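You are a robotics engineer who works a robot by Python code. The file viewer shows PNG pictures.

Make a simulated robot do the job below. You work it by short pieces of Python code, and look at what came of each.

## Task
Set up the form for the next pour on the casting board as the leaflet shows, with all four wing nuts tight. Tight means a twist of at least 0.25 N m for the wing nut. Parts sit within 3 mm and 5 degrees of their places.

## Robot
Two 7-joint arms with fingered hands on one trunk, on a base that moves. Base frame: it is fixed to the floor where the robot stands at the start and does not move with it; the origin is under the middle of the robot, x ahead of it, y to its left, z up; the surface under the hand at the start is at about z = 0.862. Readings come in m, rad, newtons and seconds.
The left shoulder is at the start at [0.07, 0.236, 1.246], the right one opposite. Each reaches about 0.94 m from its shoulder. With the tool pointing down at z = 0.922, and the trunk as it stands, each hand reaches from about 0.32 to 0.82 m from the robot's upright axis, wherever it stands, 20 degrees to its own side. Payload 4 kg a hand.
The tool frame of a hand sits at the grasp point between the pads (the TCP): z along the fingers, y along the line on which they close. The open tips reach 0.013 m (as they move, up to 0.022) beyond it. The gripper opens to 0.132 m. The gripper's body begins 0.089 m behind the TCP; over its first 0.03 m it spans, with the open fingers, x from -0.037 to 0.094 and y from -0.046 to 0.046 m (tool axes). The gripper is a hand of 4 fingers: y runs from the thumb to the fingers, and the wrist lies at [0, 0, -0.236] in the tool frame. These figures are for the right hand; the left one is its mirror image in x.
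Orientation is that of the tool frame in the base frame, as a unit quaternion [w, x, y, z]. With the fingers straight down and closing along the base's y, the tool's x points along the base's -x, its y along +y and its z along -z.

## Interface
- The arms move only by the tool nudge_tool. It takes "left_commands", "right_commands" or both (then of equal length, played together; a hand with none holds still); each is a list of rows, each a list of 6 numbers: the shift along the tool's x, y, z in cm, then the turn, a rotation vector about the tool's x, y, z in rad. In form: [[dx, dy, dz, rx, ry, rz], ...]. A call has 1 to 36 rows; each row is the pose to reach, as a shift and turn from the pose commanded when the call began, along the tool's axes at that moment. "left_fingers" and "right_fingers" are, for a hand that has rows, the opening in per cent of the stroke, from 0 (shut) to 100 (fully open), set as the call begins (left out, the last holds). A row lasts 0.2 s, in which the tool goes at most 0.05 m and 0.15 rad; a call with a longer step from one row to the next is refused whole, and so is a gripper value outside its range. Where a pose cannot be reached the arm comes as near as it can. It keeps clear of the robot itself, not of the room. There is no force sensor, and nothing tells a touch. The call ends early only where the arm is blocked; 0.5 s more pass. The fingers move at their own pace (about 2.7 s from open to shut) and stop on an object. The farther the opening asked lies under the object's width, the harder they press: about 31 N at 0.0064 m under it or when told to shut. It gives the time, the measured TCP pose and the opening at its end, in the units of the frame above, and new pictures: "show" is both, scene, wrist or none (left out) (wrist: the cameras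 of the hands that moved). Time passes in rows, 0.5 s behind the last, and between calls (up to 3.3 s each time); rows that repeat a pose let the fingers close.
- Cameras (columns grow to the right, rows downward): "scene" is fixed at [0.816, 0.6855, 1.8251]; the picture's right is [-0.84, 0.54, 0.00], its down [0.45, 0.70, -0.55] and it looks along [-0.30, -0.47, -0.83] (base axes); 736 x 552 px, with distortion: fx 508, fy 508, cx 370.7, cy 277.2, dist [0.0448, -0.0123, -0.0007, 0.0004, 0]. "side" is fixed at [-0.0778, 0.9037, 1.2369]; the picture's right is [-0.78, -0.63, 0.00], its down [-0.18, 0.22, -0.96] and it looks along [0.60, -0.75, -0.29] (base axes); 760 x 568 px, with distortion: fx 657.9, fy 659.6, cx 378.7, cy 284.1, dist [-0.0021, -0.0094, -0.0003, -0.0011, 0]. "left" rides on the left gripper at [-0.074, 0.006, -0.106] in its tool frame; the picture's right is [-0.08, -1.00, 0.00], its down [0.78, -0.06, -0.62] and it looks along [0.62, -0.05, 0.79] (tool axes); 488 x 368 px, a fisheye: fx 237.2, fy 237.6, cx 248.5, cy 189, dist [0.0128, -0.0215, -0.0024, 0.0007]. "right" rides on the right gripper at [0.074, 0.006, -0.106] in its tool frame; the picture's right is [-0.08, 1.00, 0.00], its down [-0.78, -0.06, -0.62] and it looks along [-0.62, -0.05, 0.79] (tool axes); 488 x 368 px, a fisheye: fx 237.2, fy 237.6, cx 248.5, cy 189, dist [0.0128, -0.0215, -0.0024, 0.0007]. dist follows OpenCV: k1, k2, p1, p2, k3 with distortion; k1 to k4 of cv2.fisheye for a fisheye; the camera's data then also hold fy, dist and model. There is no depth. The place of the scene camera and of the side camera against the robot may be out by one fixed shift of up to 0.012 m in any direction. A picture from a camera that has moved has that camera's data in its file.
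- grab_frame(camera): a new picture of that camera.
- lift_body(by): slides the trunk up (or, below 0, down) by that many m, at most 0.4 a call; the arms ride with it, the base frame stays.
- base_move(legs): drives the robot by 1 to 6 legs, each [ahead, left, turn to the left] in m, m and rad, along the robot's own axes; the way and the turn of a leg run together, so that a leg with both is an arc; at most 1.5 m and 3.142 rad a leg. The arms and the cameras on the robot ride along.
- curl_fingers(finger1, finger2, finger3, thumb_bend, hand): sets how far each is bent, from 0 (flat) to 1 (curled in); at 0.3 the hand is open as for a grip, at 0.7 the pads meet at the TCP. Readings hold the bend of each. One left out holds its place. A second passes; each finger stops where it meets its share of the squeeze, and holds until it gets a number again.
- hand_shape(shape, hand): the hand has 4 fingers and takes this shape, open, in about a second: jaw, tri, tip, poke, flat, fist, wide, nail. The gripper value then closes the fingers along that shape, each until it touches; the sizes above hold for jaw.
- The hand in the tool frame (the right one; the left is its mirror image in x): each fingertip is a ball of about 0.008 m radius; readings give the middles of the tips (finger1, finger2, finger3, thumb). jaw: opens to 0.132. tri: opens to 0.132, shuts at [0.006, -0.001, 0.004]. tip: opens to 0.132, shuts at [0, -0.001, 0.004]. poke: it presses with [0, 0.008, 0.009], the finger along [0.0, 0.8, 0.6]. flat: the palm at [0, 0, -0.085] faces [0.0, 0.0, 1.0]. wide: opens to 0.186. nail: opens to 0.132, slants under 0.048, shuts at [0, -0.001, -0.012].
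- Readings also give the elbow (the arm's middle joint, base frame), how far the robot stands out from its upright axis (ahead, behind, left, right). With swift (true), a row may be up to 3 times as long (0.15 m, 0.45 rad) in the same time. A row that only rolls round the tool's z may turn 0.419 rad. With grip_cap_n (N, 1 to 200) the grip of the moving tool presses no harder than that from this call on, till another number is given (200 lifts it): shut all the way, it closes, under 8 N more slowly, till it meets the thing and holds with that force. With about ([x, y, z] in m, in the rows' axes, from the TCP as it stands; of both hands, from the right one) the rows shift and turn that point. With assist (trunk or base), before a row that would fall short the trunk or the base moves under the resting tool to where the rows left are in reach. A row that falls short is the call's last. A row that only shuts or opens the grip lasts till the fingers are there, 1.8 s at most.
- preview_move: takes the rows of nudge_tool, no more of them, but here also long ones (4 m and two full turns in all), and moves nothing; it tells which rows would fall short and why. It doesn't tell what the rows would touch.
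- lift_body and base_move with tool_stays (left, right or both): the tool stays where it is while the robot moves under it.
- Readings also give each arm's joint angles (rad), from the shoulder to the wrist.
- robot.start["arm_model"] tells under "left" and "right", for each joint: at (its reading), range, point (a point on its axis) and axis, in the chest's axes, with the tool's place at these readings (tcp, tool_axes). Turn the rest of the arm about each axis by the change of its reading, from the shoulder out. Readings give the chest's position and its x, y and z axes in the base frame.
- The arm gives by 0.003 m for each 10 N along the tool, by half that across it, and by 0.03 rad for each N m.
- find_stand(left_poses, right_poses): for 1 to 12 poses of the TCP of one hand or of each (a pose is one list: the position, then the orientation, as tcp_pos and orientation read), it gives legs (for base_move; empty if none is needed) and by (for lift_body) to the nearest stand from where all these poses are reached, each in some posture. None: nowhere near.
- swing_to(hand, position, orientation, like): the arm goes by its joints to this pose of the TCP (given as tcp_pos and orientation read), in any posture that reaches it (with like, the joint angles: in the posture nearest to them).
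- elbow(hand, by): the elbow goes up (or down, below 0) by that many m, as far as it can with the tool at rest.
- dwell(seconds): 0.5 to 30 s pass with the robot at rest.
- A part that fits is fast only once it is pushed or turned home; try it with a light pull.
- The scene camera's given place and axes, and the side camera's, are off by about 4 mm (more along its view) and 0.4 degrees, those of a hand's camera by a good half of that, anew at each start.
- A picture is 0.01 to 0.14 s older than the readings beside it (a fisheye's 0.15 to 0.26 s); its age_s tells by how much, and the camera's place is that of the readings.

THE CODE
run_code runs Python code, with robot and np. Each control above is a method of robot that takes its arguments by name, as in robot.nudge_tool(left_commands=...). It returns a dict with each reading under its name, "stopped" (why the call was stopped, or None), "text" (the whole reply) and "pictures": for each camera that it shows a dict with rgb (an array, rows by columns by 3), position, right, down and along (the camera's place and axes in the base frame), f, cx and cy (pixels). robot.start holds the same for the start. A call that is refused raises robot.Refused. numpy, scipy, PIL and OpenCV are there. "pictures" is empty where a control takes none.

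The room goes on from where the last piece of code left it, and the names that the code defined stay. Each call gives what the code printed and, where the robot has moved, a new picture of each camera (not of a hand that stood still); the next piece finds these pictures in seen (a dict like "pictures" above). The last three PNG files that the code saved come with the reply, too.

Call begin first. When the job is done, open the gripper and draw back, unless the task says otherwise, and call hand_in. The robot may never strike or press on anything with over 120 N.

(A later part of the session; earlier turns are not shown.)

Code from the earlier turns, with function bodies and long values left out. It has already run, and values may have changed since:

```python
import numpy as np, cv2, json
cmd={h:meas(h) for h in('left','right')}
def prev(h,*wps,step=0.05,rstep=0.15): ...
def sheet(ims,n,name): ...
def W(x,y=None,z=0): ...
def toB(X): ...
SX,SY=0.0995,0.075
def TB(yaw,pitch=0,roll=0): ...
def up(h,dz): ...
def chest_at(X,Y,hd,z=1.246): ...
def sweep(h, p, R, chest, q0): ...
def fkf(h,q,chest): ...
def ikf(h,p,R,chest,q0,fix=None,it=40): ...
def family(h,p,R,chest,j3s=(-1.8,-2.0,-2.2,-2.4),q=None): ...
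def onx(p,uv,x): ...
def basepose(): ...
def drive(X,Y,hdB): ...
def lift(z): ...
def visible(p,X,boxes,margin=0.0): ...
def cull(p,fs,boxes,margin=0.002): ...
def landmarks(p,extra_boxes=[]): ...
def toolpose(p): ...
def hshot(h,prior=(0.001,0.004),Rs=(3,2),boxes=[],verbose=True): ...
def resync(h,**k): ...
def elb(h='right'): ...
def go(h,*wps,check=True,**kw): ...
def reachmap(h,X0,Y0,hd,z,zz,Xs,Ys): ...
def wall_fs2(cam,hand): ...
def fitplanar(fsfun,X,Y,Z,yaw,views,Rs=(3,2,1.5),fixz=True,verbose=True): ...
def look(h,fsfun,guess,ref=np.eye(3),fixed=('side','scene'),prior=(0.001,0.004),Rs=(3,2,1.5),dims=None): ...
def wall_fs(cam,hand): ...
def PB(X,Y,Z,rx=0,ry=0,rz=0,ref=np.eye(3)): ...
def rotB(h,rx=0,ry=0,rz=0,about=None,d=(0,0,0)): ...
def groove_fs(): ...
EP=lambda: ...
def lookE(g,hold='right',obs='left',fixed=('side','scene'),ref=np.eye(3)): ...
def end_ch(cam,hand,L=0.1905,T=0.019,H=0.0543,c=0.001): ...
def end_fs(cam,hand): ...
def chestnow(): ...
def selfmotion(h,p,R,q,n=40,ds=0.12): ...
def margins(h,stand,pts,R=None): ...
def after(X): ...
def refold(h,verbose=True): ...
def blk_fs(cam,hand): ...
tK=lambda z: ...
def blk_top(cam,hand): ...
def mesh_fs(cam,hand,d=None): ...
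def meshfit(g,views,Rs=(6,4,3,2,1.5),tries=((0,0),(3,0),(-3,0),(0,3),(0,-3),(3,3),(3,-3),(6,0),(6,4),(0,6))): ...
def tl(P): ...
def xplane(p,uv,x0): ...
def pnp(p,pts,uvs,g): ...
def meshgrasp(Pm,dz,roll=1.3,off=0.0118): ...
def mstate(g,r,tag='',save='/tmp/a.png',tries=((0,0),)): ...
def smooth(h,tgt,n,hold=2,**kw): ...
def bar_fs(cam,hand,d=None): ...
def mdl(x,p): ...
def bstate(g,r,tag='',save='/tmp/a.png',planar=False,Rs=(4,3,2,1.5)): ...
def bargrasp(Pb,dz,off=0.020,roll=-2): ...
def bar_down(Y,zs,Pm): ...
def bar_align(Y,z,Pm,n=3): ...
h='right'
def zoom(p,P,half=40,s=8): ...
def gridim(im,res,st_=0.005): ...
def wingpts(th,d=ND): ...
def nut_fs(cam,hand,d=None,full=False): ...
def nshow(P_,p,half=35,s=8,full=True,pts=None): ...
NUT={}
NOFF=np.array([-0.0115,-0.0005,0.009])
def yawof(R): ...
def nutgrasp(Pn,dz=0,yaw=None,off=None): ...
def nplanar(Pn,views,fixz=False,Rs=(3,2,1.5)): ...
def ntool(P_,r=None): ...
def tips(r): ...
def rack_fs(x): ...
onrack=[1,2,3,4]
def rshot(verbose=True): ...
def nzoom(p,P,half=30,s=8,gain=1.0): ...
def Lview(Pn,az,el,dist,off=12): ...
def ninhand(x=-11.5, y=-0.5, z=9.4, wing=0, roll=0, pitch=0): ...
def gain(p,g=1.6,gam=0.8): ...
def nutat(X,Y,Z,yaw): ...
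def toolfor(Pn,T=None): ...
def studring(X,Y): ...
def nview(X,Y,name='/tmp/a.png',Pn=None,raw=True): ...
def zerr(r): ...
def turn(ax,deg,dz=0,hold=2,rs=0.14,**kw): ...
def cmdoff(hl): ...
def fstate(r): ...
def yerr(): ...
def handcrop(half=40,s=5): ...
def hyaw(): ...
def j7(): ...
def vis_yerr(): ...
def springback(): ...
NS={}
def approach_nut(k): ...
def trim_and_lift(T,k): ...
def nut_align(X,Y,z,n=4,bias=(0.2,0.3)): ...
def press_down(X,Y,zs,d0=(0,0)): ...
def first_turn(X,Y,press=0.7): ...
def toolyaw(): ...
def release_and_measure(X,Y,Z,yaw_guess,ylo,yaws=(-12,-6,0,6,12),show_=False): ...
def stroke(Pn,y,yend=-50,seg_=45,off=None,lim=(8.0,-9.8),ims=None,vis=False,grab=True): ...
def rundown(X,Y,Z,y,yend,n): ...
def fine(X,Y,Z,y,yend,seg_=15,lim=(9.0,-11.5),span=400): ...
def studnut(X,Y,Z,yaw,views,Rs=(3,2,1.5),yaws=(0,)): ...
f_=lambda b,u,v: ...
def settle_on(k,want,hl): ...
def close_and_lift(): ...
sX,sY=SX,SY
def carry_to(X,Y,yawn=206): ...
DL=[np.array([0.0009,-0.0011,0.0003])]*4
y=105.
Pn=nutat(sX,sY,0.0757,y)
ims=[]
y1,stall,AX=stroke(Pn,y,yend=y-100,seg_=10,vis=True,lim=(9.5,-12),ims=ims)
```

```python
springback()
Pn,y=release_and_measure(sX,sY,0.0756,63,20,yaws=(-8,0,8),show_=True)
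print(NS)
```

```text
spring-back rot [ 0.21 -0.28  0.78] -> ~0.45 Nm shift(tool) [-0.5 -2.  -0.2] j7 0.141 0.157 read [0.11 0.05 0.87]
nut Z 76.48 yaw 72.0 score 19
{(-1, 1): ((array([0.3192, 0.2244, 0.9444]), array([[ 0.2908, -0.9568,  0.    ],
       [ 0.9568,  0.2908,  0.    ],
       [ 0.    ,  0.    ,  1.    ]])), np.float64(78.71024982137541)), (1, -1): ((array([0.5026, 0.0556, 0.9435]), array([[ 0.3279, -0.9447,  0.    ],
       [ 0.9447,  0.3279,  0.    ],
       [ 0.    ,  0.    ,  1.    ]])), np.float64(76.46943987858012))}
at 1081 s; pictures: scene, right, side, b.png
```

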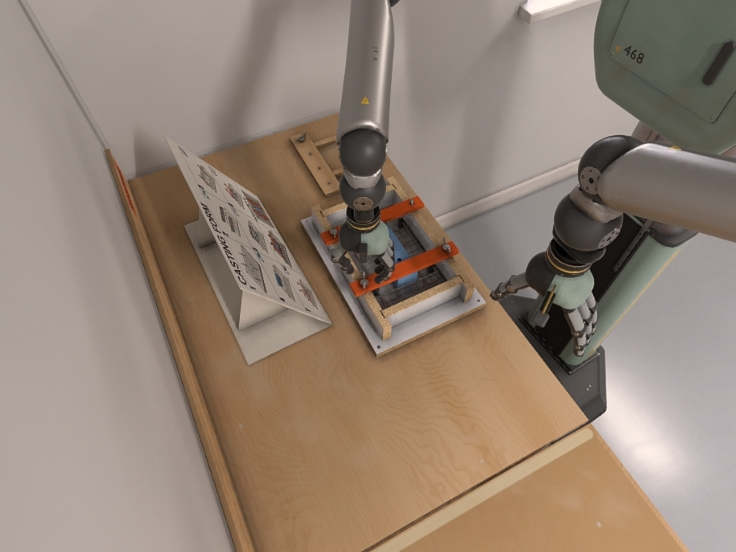

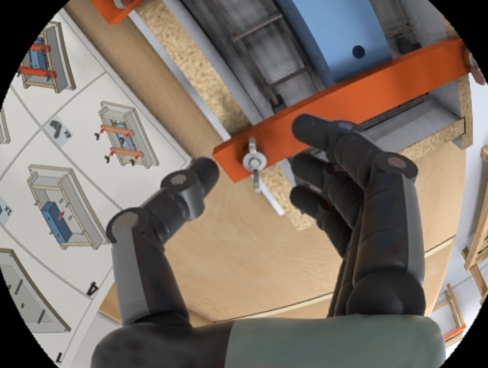

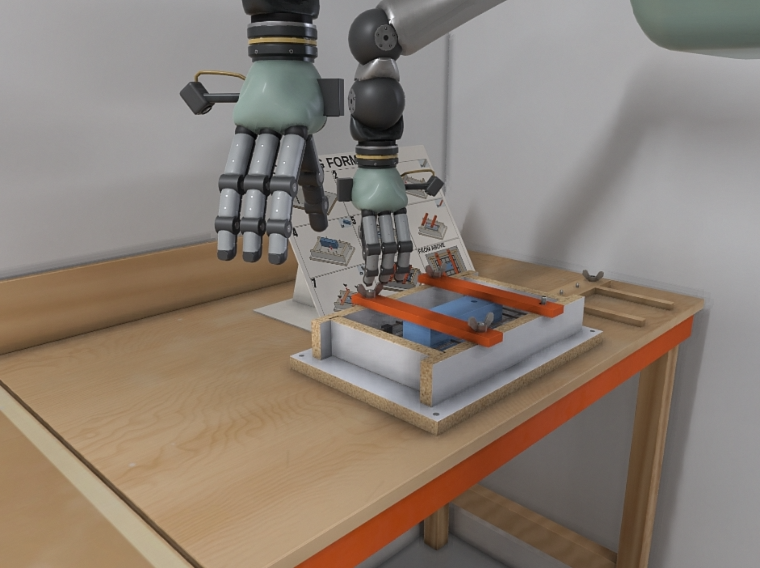

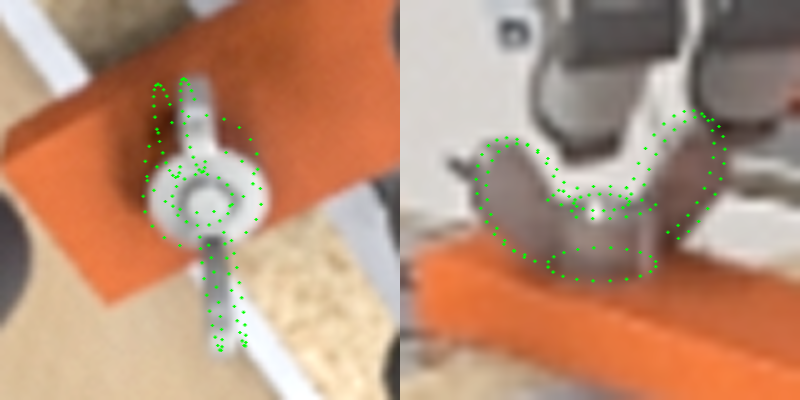

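```python
NS[(1,1)]=(nutat(sX,sY,0.0756,65.5),65.5)
go(h,up(h,0.04),step=0.02,quiet=True)
print(onrack,np.round(1000*toB(NUT[4][0]),1),yawof(NUT[4][1]))
T=approach_nut(4)
```

```text
[4] [  20.8 -463.5    3.6] 23.04614031398872
   elbow B [-0.2294 -0.3616  0.5438] gap 0.134
   elbow B [-0.204  -0.3418  0.5111] gap 0.154
660 (96, 0.17636905273859416) [0.8 1.7 0. ] [-0.09  0.03  0.36]
fit [(30, 0.32)]
nut in tool [-12.3  -2.5  31. ] yaw 22.1
661 (69, 0.09619943131712906) [ 1.2  2.6 -0.1] [-0.13 -0.01  0.34]
fit [(27, 0.23)]
nut in tool [-10.6  -1.3   8.9] yaw 21.5
662 (69, 0.10289579011906917) [ 1.3  2.6 -0.1] [-0.1  -0.01  0.36]
fit [(25, 0.18)]
nut in tool [-11.2  -0.9   9.3]
at 1091 s; pictures: scene, right, side, a.png
```

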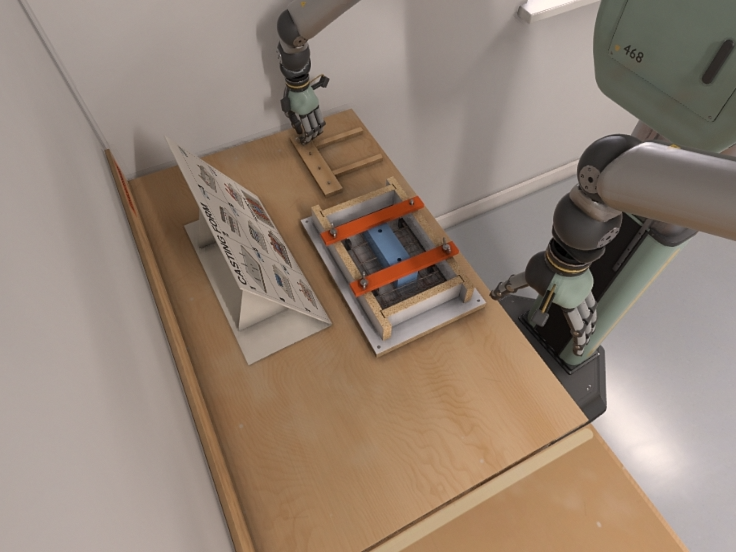

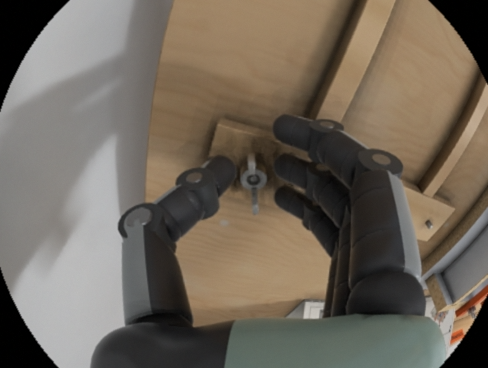

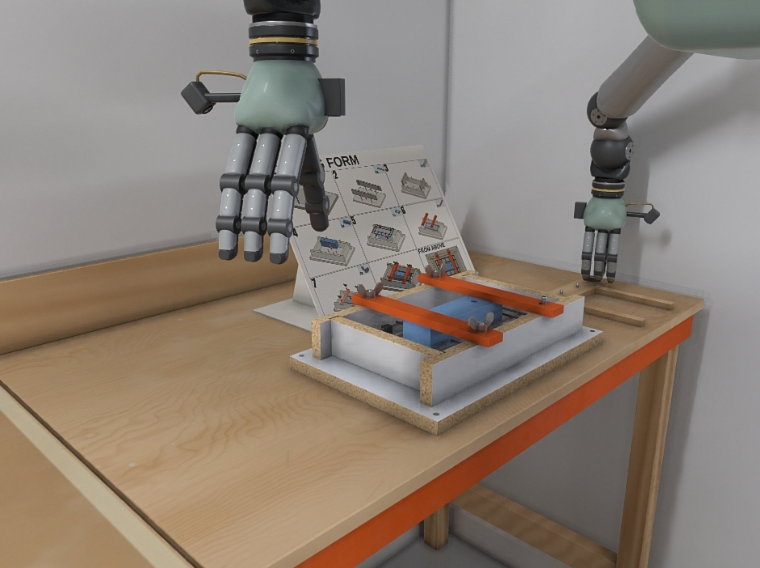

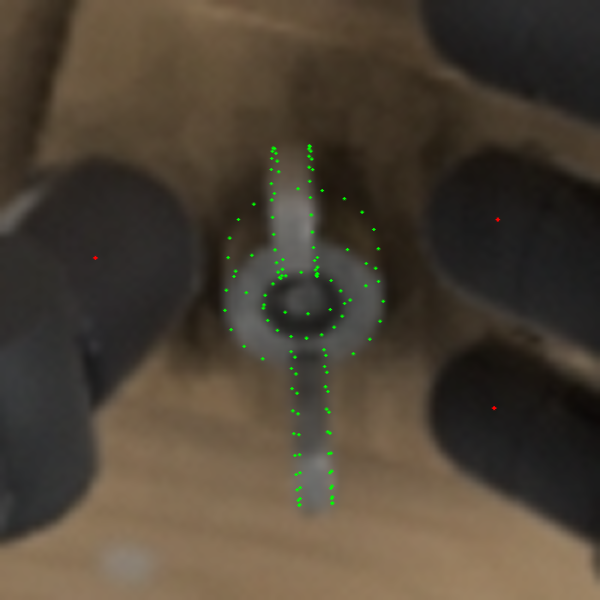

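```python
TN=ninhand(-12.1,-2.4,10.6,10.5,10.0)
hcN=trim_and_lift(T,4); onrack.remove(4)
```

```text
w 0.0 [[0.0226, 0.0031, 0.0039], [-0.0006, 0.008, 0.0055], [-0.0229, 0.005, 0.005], [0.0003, -0.0092, 0.0039]] [0.72, 0.7, 0.71, 0.7]
t=1096.3 right: p=[ 0.375  -0.3263  0.9351] err_mm=[-0.5  2.  -0.7] rot_err=[ 0.03 -0.23 -0.06] w=0.0 elbow=[0.1579, -0.1898, 1.3914] q=[1.316, 1.241, -1.983, 0.969, -0.962, 0.279, -0.461] chestz=1.4403
f2 8.0 f3 4.0 th -9.2,3.9
at 1096 s; pictures: scene, right, side, a.png
```

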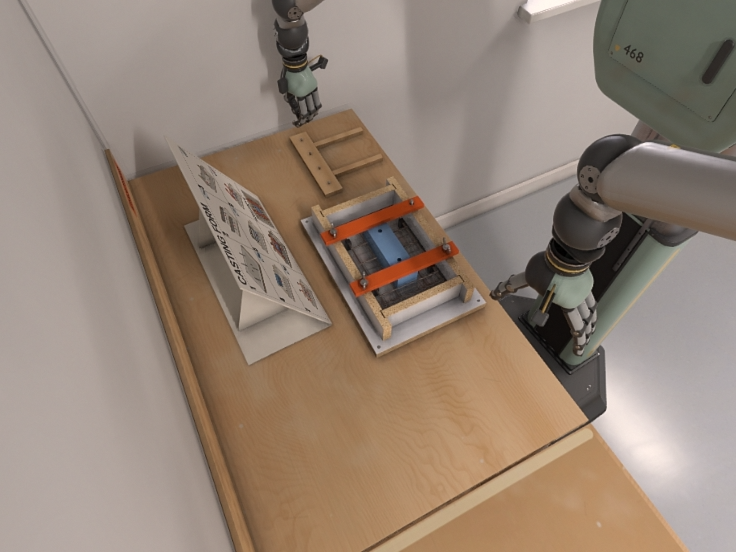

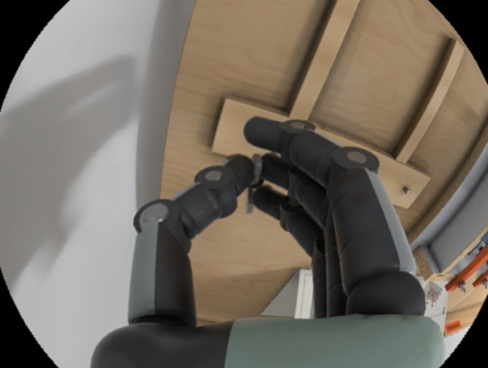

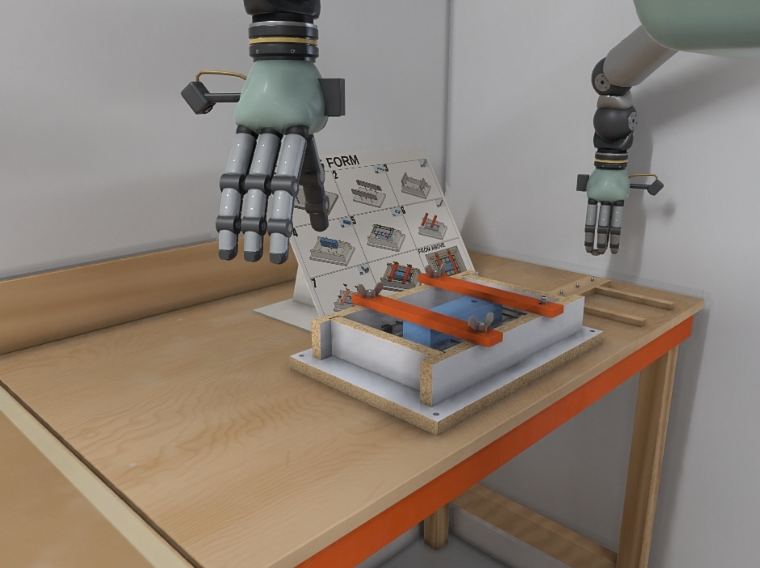

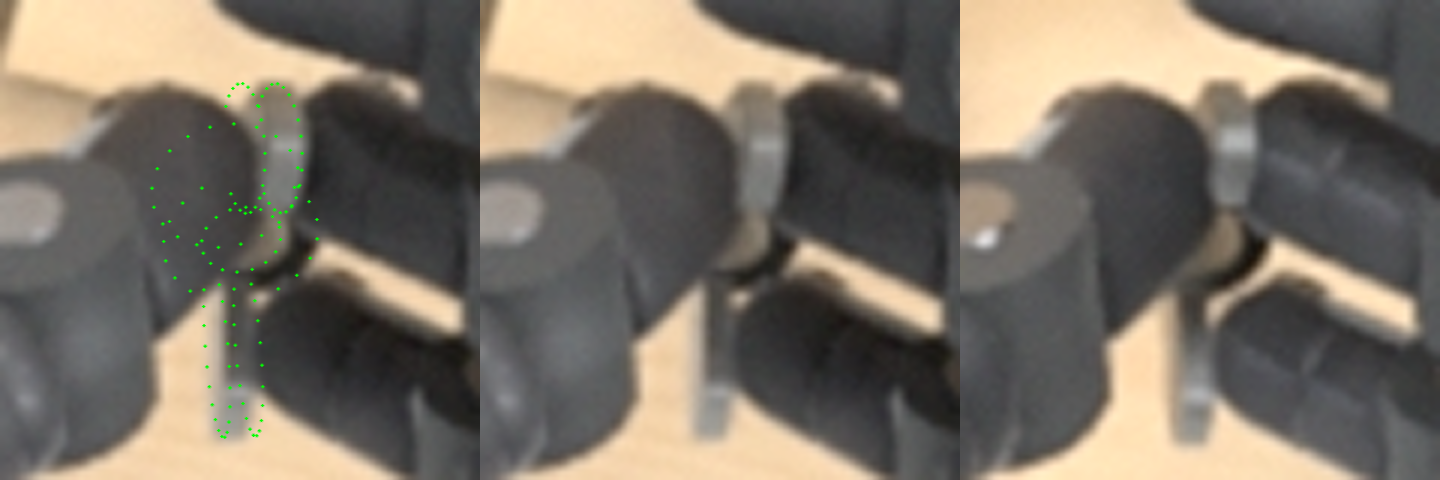

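```python
sX,sY=-SX,-SY
c=toB(cmd[h][0]); y0=toolyaw()
wps=[(W(c[0],c[1]+0.04,0.13),TB(y0+5)),(W(0.0,-0.17,0.145),TB(80)),toolfor(nutat(sX,sY,0.135,160)),toolfor(nutat(sX,sY,0.098,206))]
print(prev(h,*wps)['text'])
```

```text
right hand would fall short: row 25, 26 (row 25: joint 5, 7 at its end (1 is at the shoulder); short by 0.002 m and 0.925 rad; another posture of the arm reaches the last pose; with assist the robot looks for a place from which the rows are in reach)
right fingertips at the last pose, as now bent (base frame): [[0.336, 0.091, 0.973], [0.319, 0.075, 0.973], [0.297, 0.066, 0.973], [0.31, 0.089, 0.973]]
at 1096 s; pictures: scene, side
```

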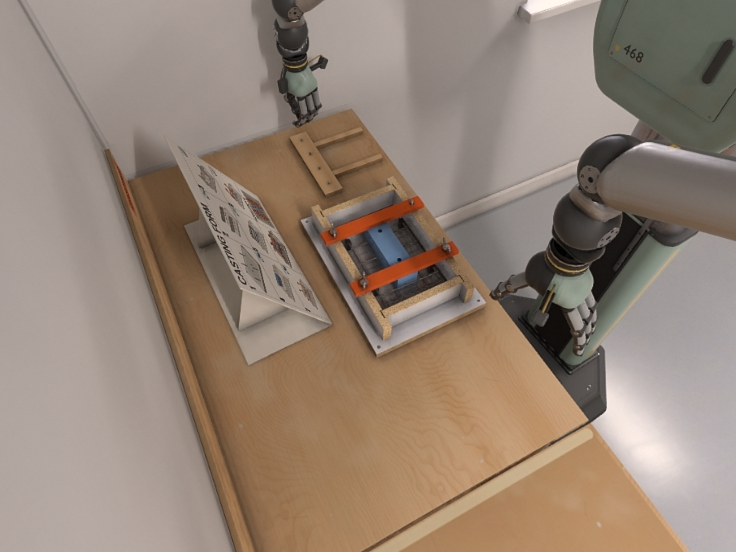

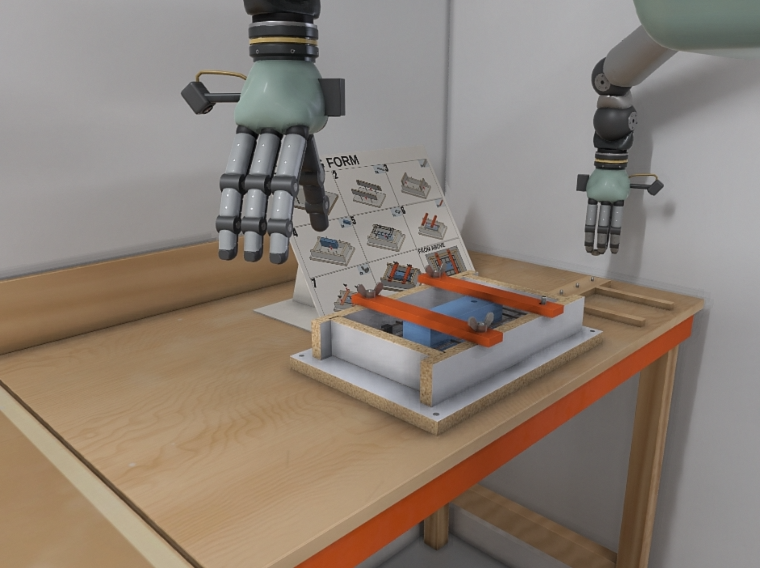

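```python
wps=[(W(c[0],c[1]+0.04,0.13),TB(y0+5)),(W(0.0,-0.17,0.145),TB(60)),toolfor(nutat(sX,sY,0.135,70))]
t=prev(h,*wps)['text']; print(t); assert 'every row' in t
r=go(h,*wps,step=0.025,rstep=0.12,hold=2); elb(); print(fstate(r))
for ye in (150,170,190,206):
    ws=[toolfor(nutat(sX,sY,0.135-0.037*(yy-70)/(ye-70),yy)) for yy in np.linspace(70,ye,8)[1:]]
    print(ye,prev(h,*ws)['text'].split('\n')[0])
for ye in (-70,-90,-110):
    ws=[toolfor(nutat(sX,sY,0.135-0.05*(yy-70)/(ye-70),yy)) for yy in np.linspace(70,ye,8)[1:]]
    print(ye,prev(h,*ws)['text'].split('\n')[0])
```

```text
every row is in reach
right fingertips at the last pose, as now bent (base frame): [[0.29, 0.044, 1.01], [0.291, 0.067, 1.01], [0.301, 0.088, 1.01], [0.308, 0.063, 1.01]]
t=1101.0 right: p=[0.2999 0.0659 1.0162] err_mm=[-0.9  2.7  1.9] rot_err=[ 0.05  0.15 -0.39] w=0.0 elbow=[0.1894, -0.1769, 1.4073] q=[1.403, 1.159, -1.784, 2.171, -1.328, -0.087, -0.321] chestz=1.4398
   elbow B [-0.1895 -0.337   0.5384] gap 0.159
f2 8.0 f3 4.0 th -9.2,3.9
150 every row is in reach
170 every row is in reach
190 every row is in reach
206 every row is in reach
-70 every row is in reach
-90 every row is in reach
-110 every row is in reach
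at 1101 s; pictures: scene, right, side
```

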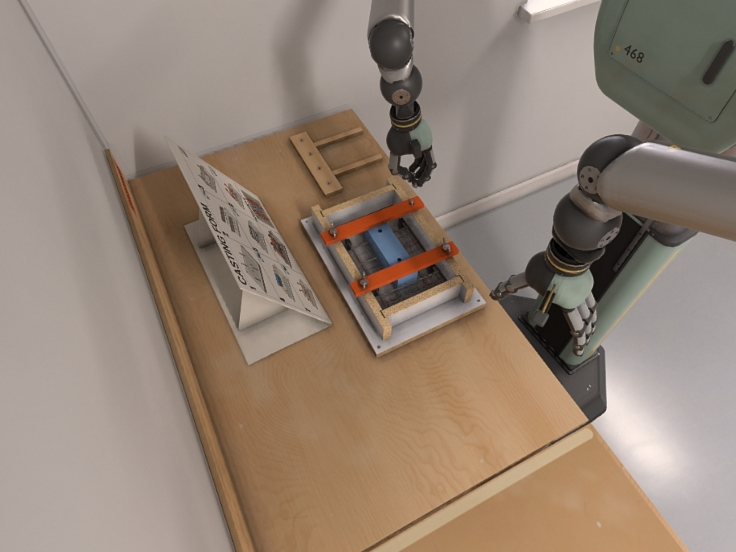

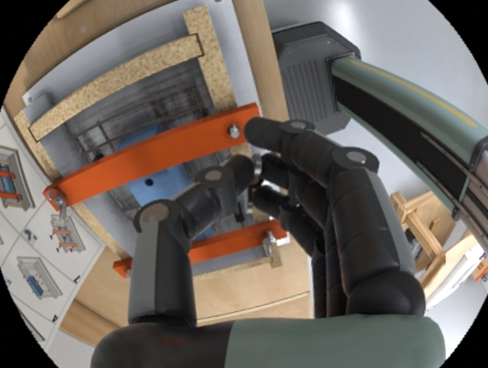

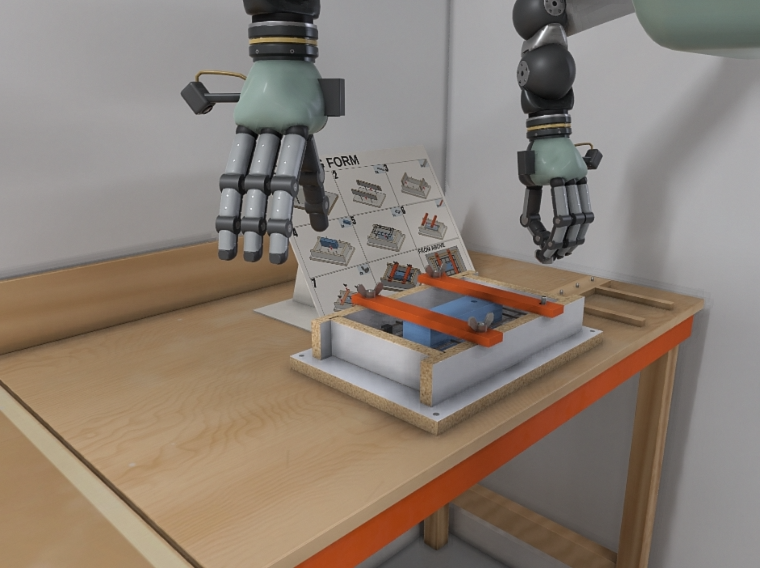

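```python
print(toolyaw(),j7(),robot.start['arm_model']['right'] if False else '')
YN=[62.]
ws=[toolfor(nutat(sX,sY,0.135-0.037*(yy-70)/(195-70),yy)) for yy in np.linspace(70,195,8)[1:]]
r=go(h,*ws,step=0.02,rstep=0.12,hold=3); elb(); print(fstate(r))
e=nut_align(sX,sY,90.5)
_=nview(sX,sY)
```

```text
80.34395067031117 -0.321 
t=1106.7 right: p=[0.3147 0.0813 0.9783] err_mm=[-1.8  2.5  1. ] rot_err=[-0.21 -0.01  0.11] w=0.0 elbow=[0.2764, -0.1146, 1.4227] q=[1.562, 0.84, -2.168, 2.217, -1.246, -0.429, -2.145] chestz=1.4397
   elbow B [-0.109  -0.2665  0.5538] gap 0.229
f2 7.7 f3 4.0 th -9.9,4.9
 off [-1.4   1.31  8.6 ] (49, 0.21067402140366953)
 off [-0.47  0.18  1.19] (59, 0.20720465418851386)
 off [ 0.17 -1.09 -0.67] (44, 0.17843730747771525)
 off [ 0.19  0.4  -0.29] (49, 0.1877611324386952)
668 (49, 0.18795912371867815) [-0.8  0.5  0.6] [0.37 0.01 0.16]
nut [-99.11 -74.32  90.17] rot(B) [0.37 0.05 0.  ]
 yaw -164.8 off [0.39 0.68]
at 1110 s; pictures: scene, right, side, a.png
```

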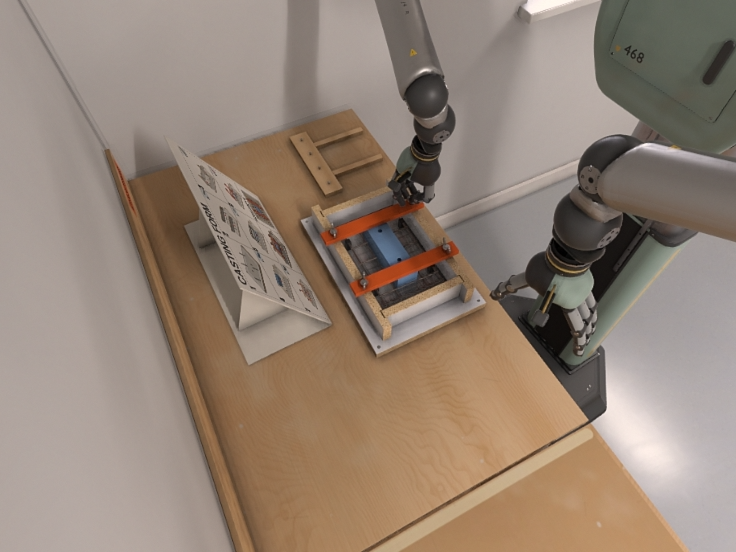

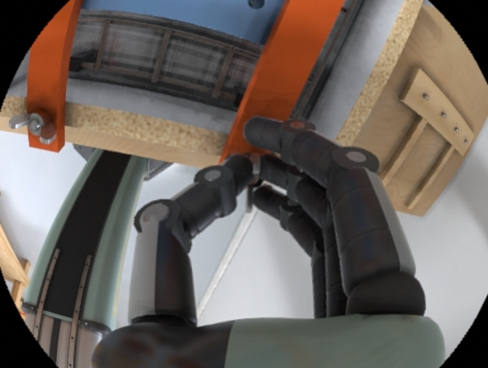

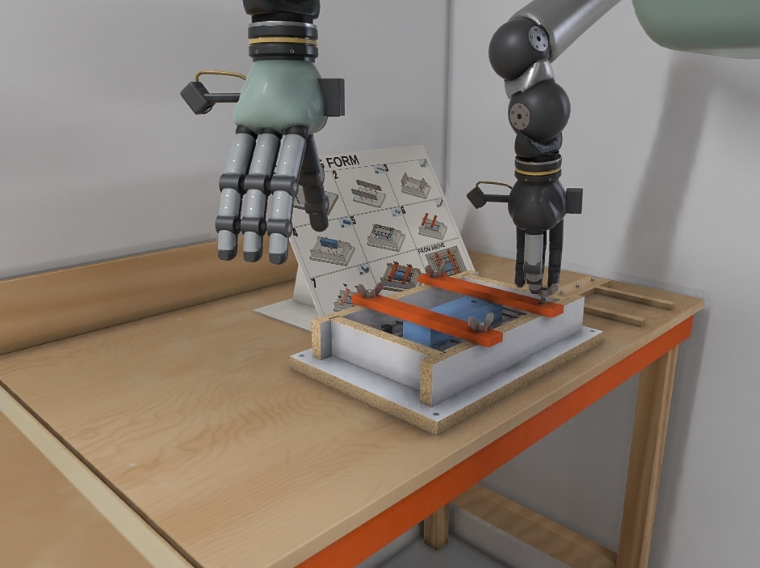

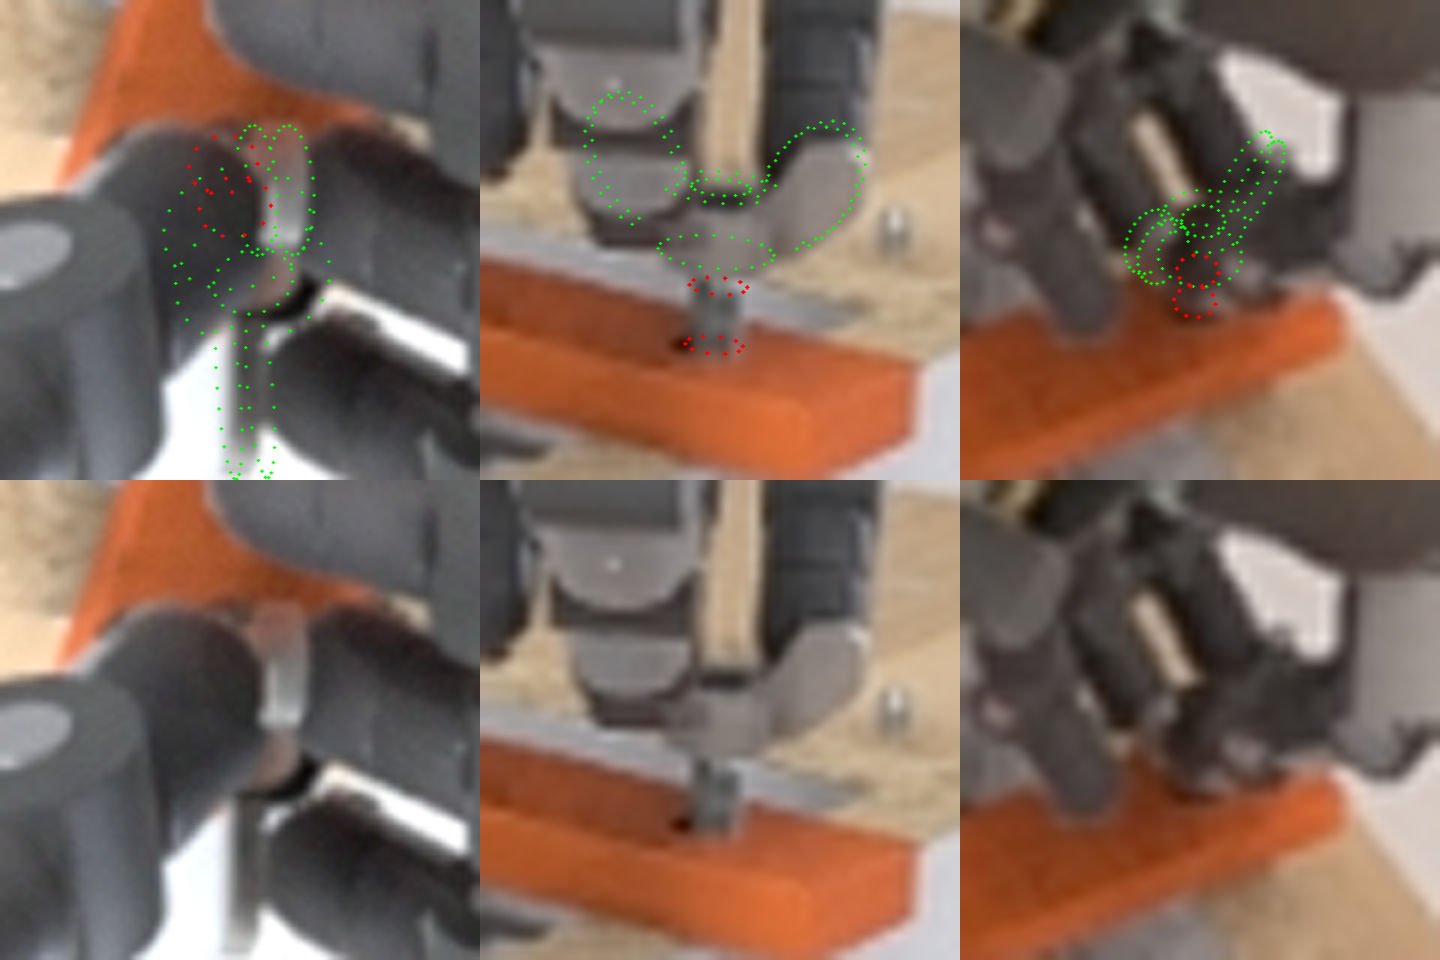

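```python
z=press_down(sX,sY,[88,86.5,85,83.5],d0=(0.4,-0.2))
_=nview(sX,sY)
```

```text
88 off [0.54 0.7  1.18] f2 8.4 f3 4.0 th -9.9,4.9
86.5 off [1.04 0.88 0.92] f2 8.4 f3 4.0 th -9.9,4.9
85 off [0.97 1.   1.09] f2 8.4 f3 4.0 th -9.9,4.9
83.5 off [0.7  0.16 0.71] f2 8.4 f3 4.0 th -9.9,4.9
676 (49, 0.21775618691934978) [-0.2  0.3  0.9] [0.24 0.34 0.01]
nut [-98.78 -74.83  84.37] rot(B) [ 0.2   0.36 -0.  ]
 yaw -165.0 off [0.72 0.17]
at 1113 s; pictures: scene, right, side, a.png
```

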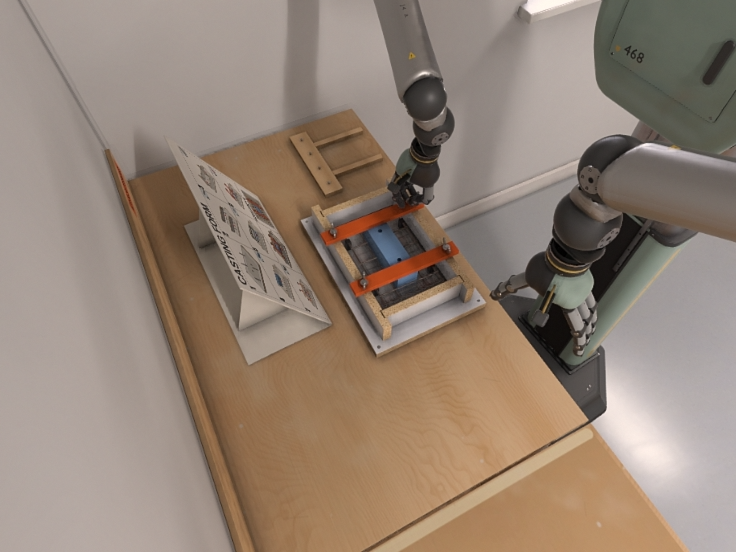

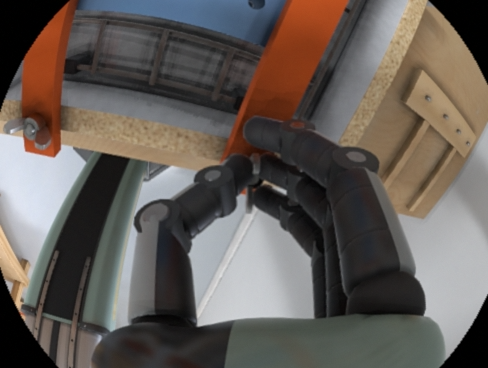

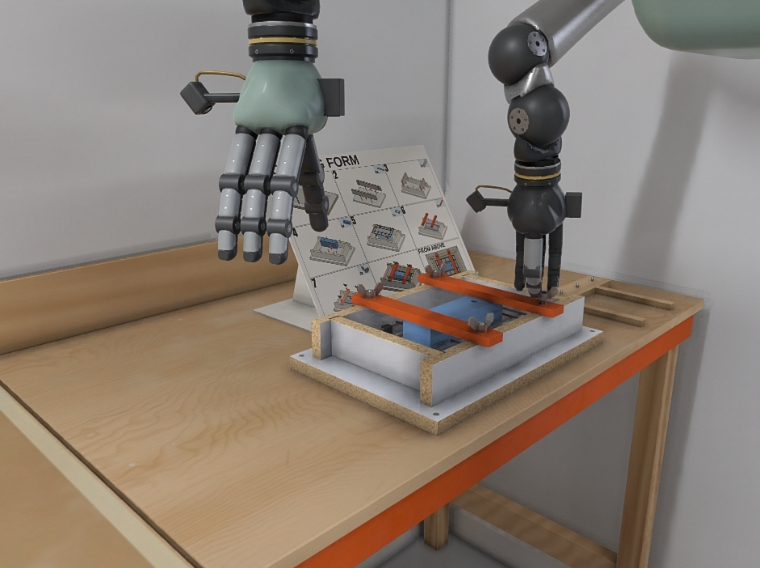

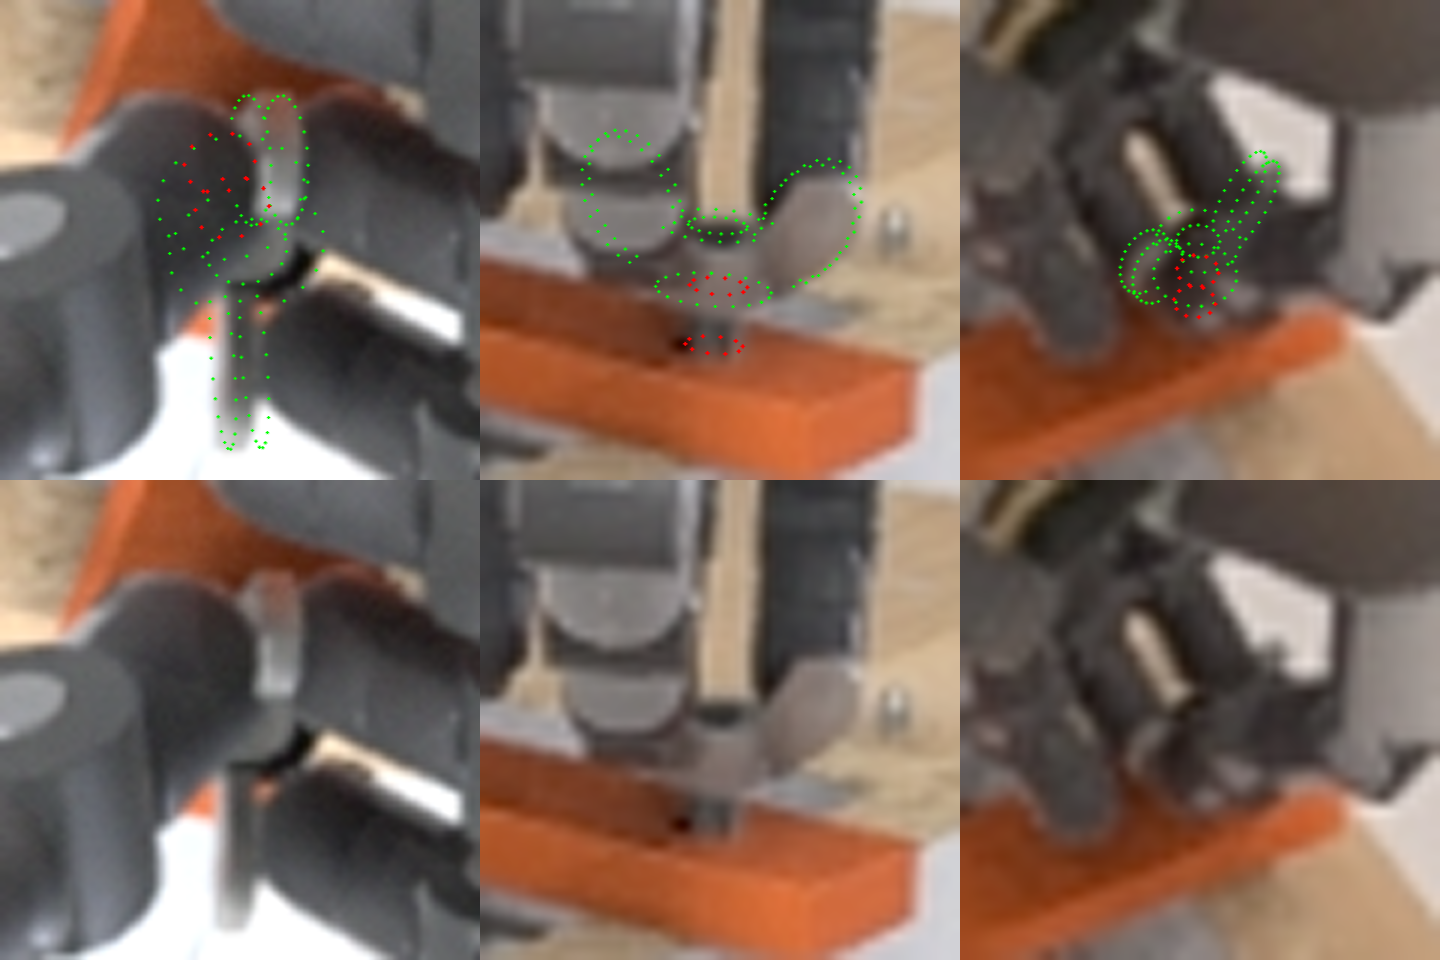

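```python
z=press_down(sX,sY,[83,81.7])
_=nview(sX,sY)
```

```text
83 off [ 0.71 -0.11  0.21] f2 8.4 f3 5.0 th -8.9,4.4
81.7 off [ 0.81 -0.47 -0.03] f2 8.4 f3 5.0 th -9.4,2.8
682 (56, 0.1743150318171521) [-0.9 -0.3  1.4] [0.32 0.   0.18]
nut [-98.72 -75.45  81.66] rot(B) [0.32 0.04 0.  ]
 yaw -164.8 off [ 0.78 -0.45]
at 1115 s; pictures: scene, side, a.png
```

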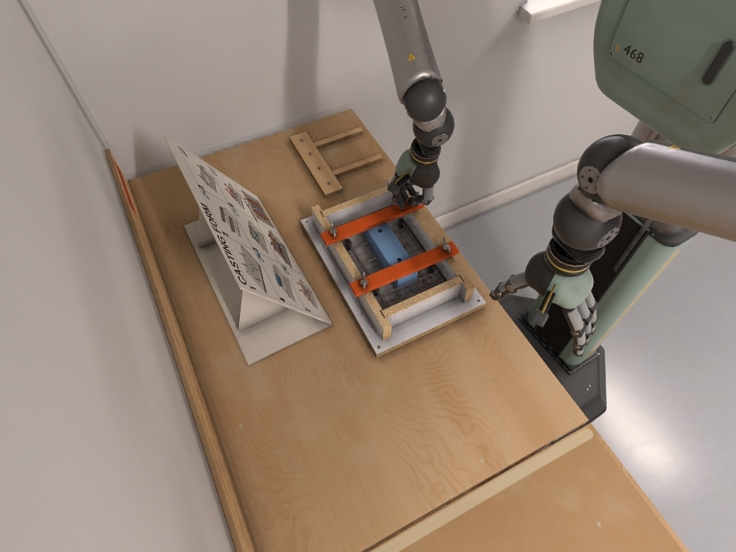

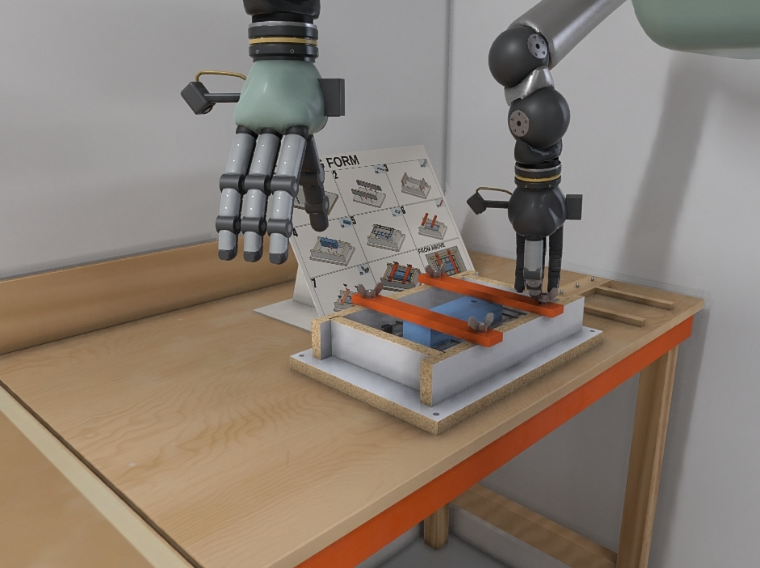

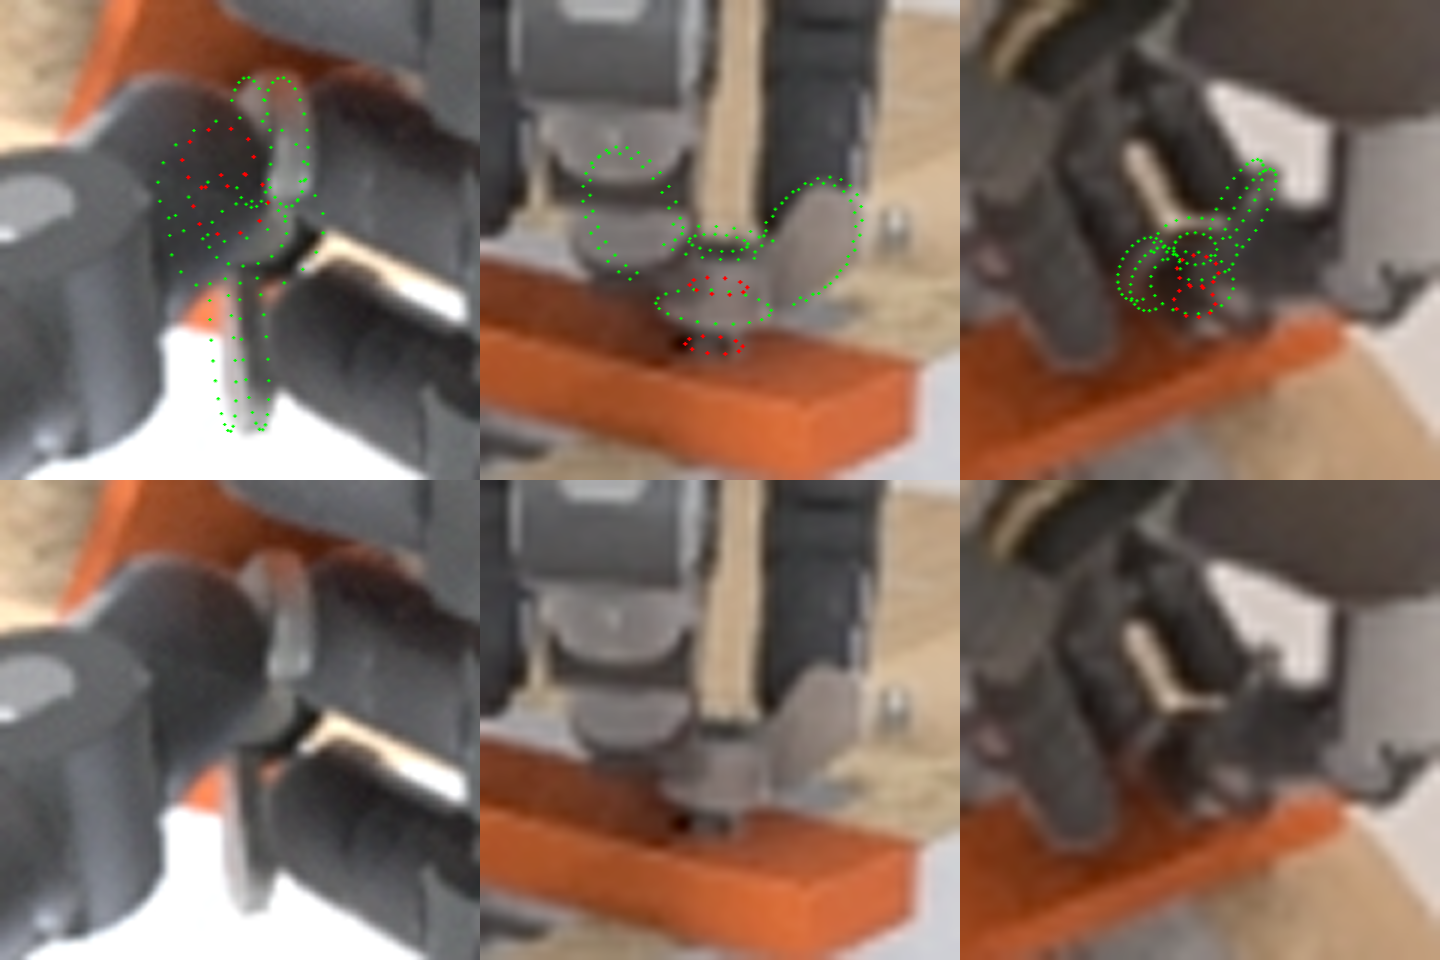

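```python
yg=first_turn(sX,sY,press=0.8); print(yg,toolyaw(),j7())
_=nview(sX,sY)
```

```text
turn 263
f2 8.4 f3 6.1 th -9.4,2.8 j7 -0.944
cmdZ nut 79.4 vis-cmd [-0.8  0.1 -0. ] read-cmd [-0.4  0.7  0.3] w 0.0 [[8.4, 6.2], [6.1, 6.0], [-9.4, 2.8]]
f2 6.4 f3 5.2 th -10.1,4.1 j7 0.372
cmdZ nut 79.0 vis-cmd [-1.5 -0.1 -0.1] read-cmd [-0.1  1.1  1.2] w 0.0 [[6.4, 5.7], [5.2, 5.8], [-10.1, 4.1]]
f2 6.4 f3 6.6 th -10.1,4.1 j7 1.977
cmdZ nut 78.7 vis-cmd [-2.2  0.8  0.3] read-cmd [-1.4  0.9 -0. ] w 0.0 [[6.4, 5.7], [6.6, 5.4], [-10.1, 4.1]]
rise on 3.5 mm pull 1.25 f2 6.4 f3 6.6 th -10.1,4.1
-63.18531105863201 -57.18531105863201 1.976
690 (133, 0.2413338807368081) [-2.4  0.8 -0.4] [-0.    0.01  0.34]
nut [-100.03  -74.61   79.74] rot(B) [-0.    0.01  0.  ]
 yaw -67.2 off [-0.53  0.39]
at 1125 s; pictures: scene, right, side, a.png
```

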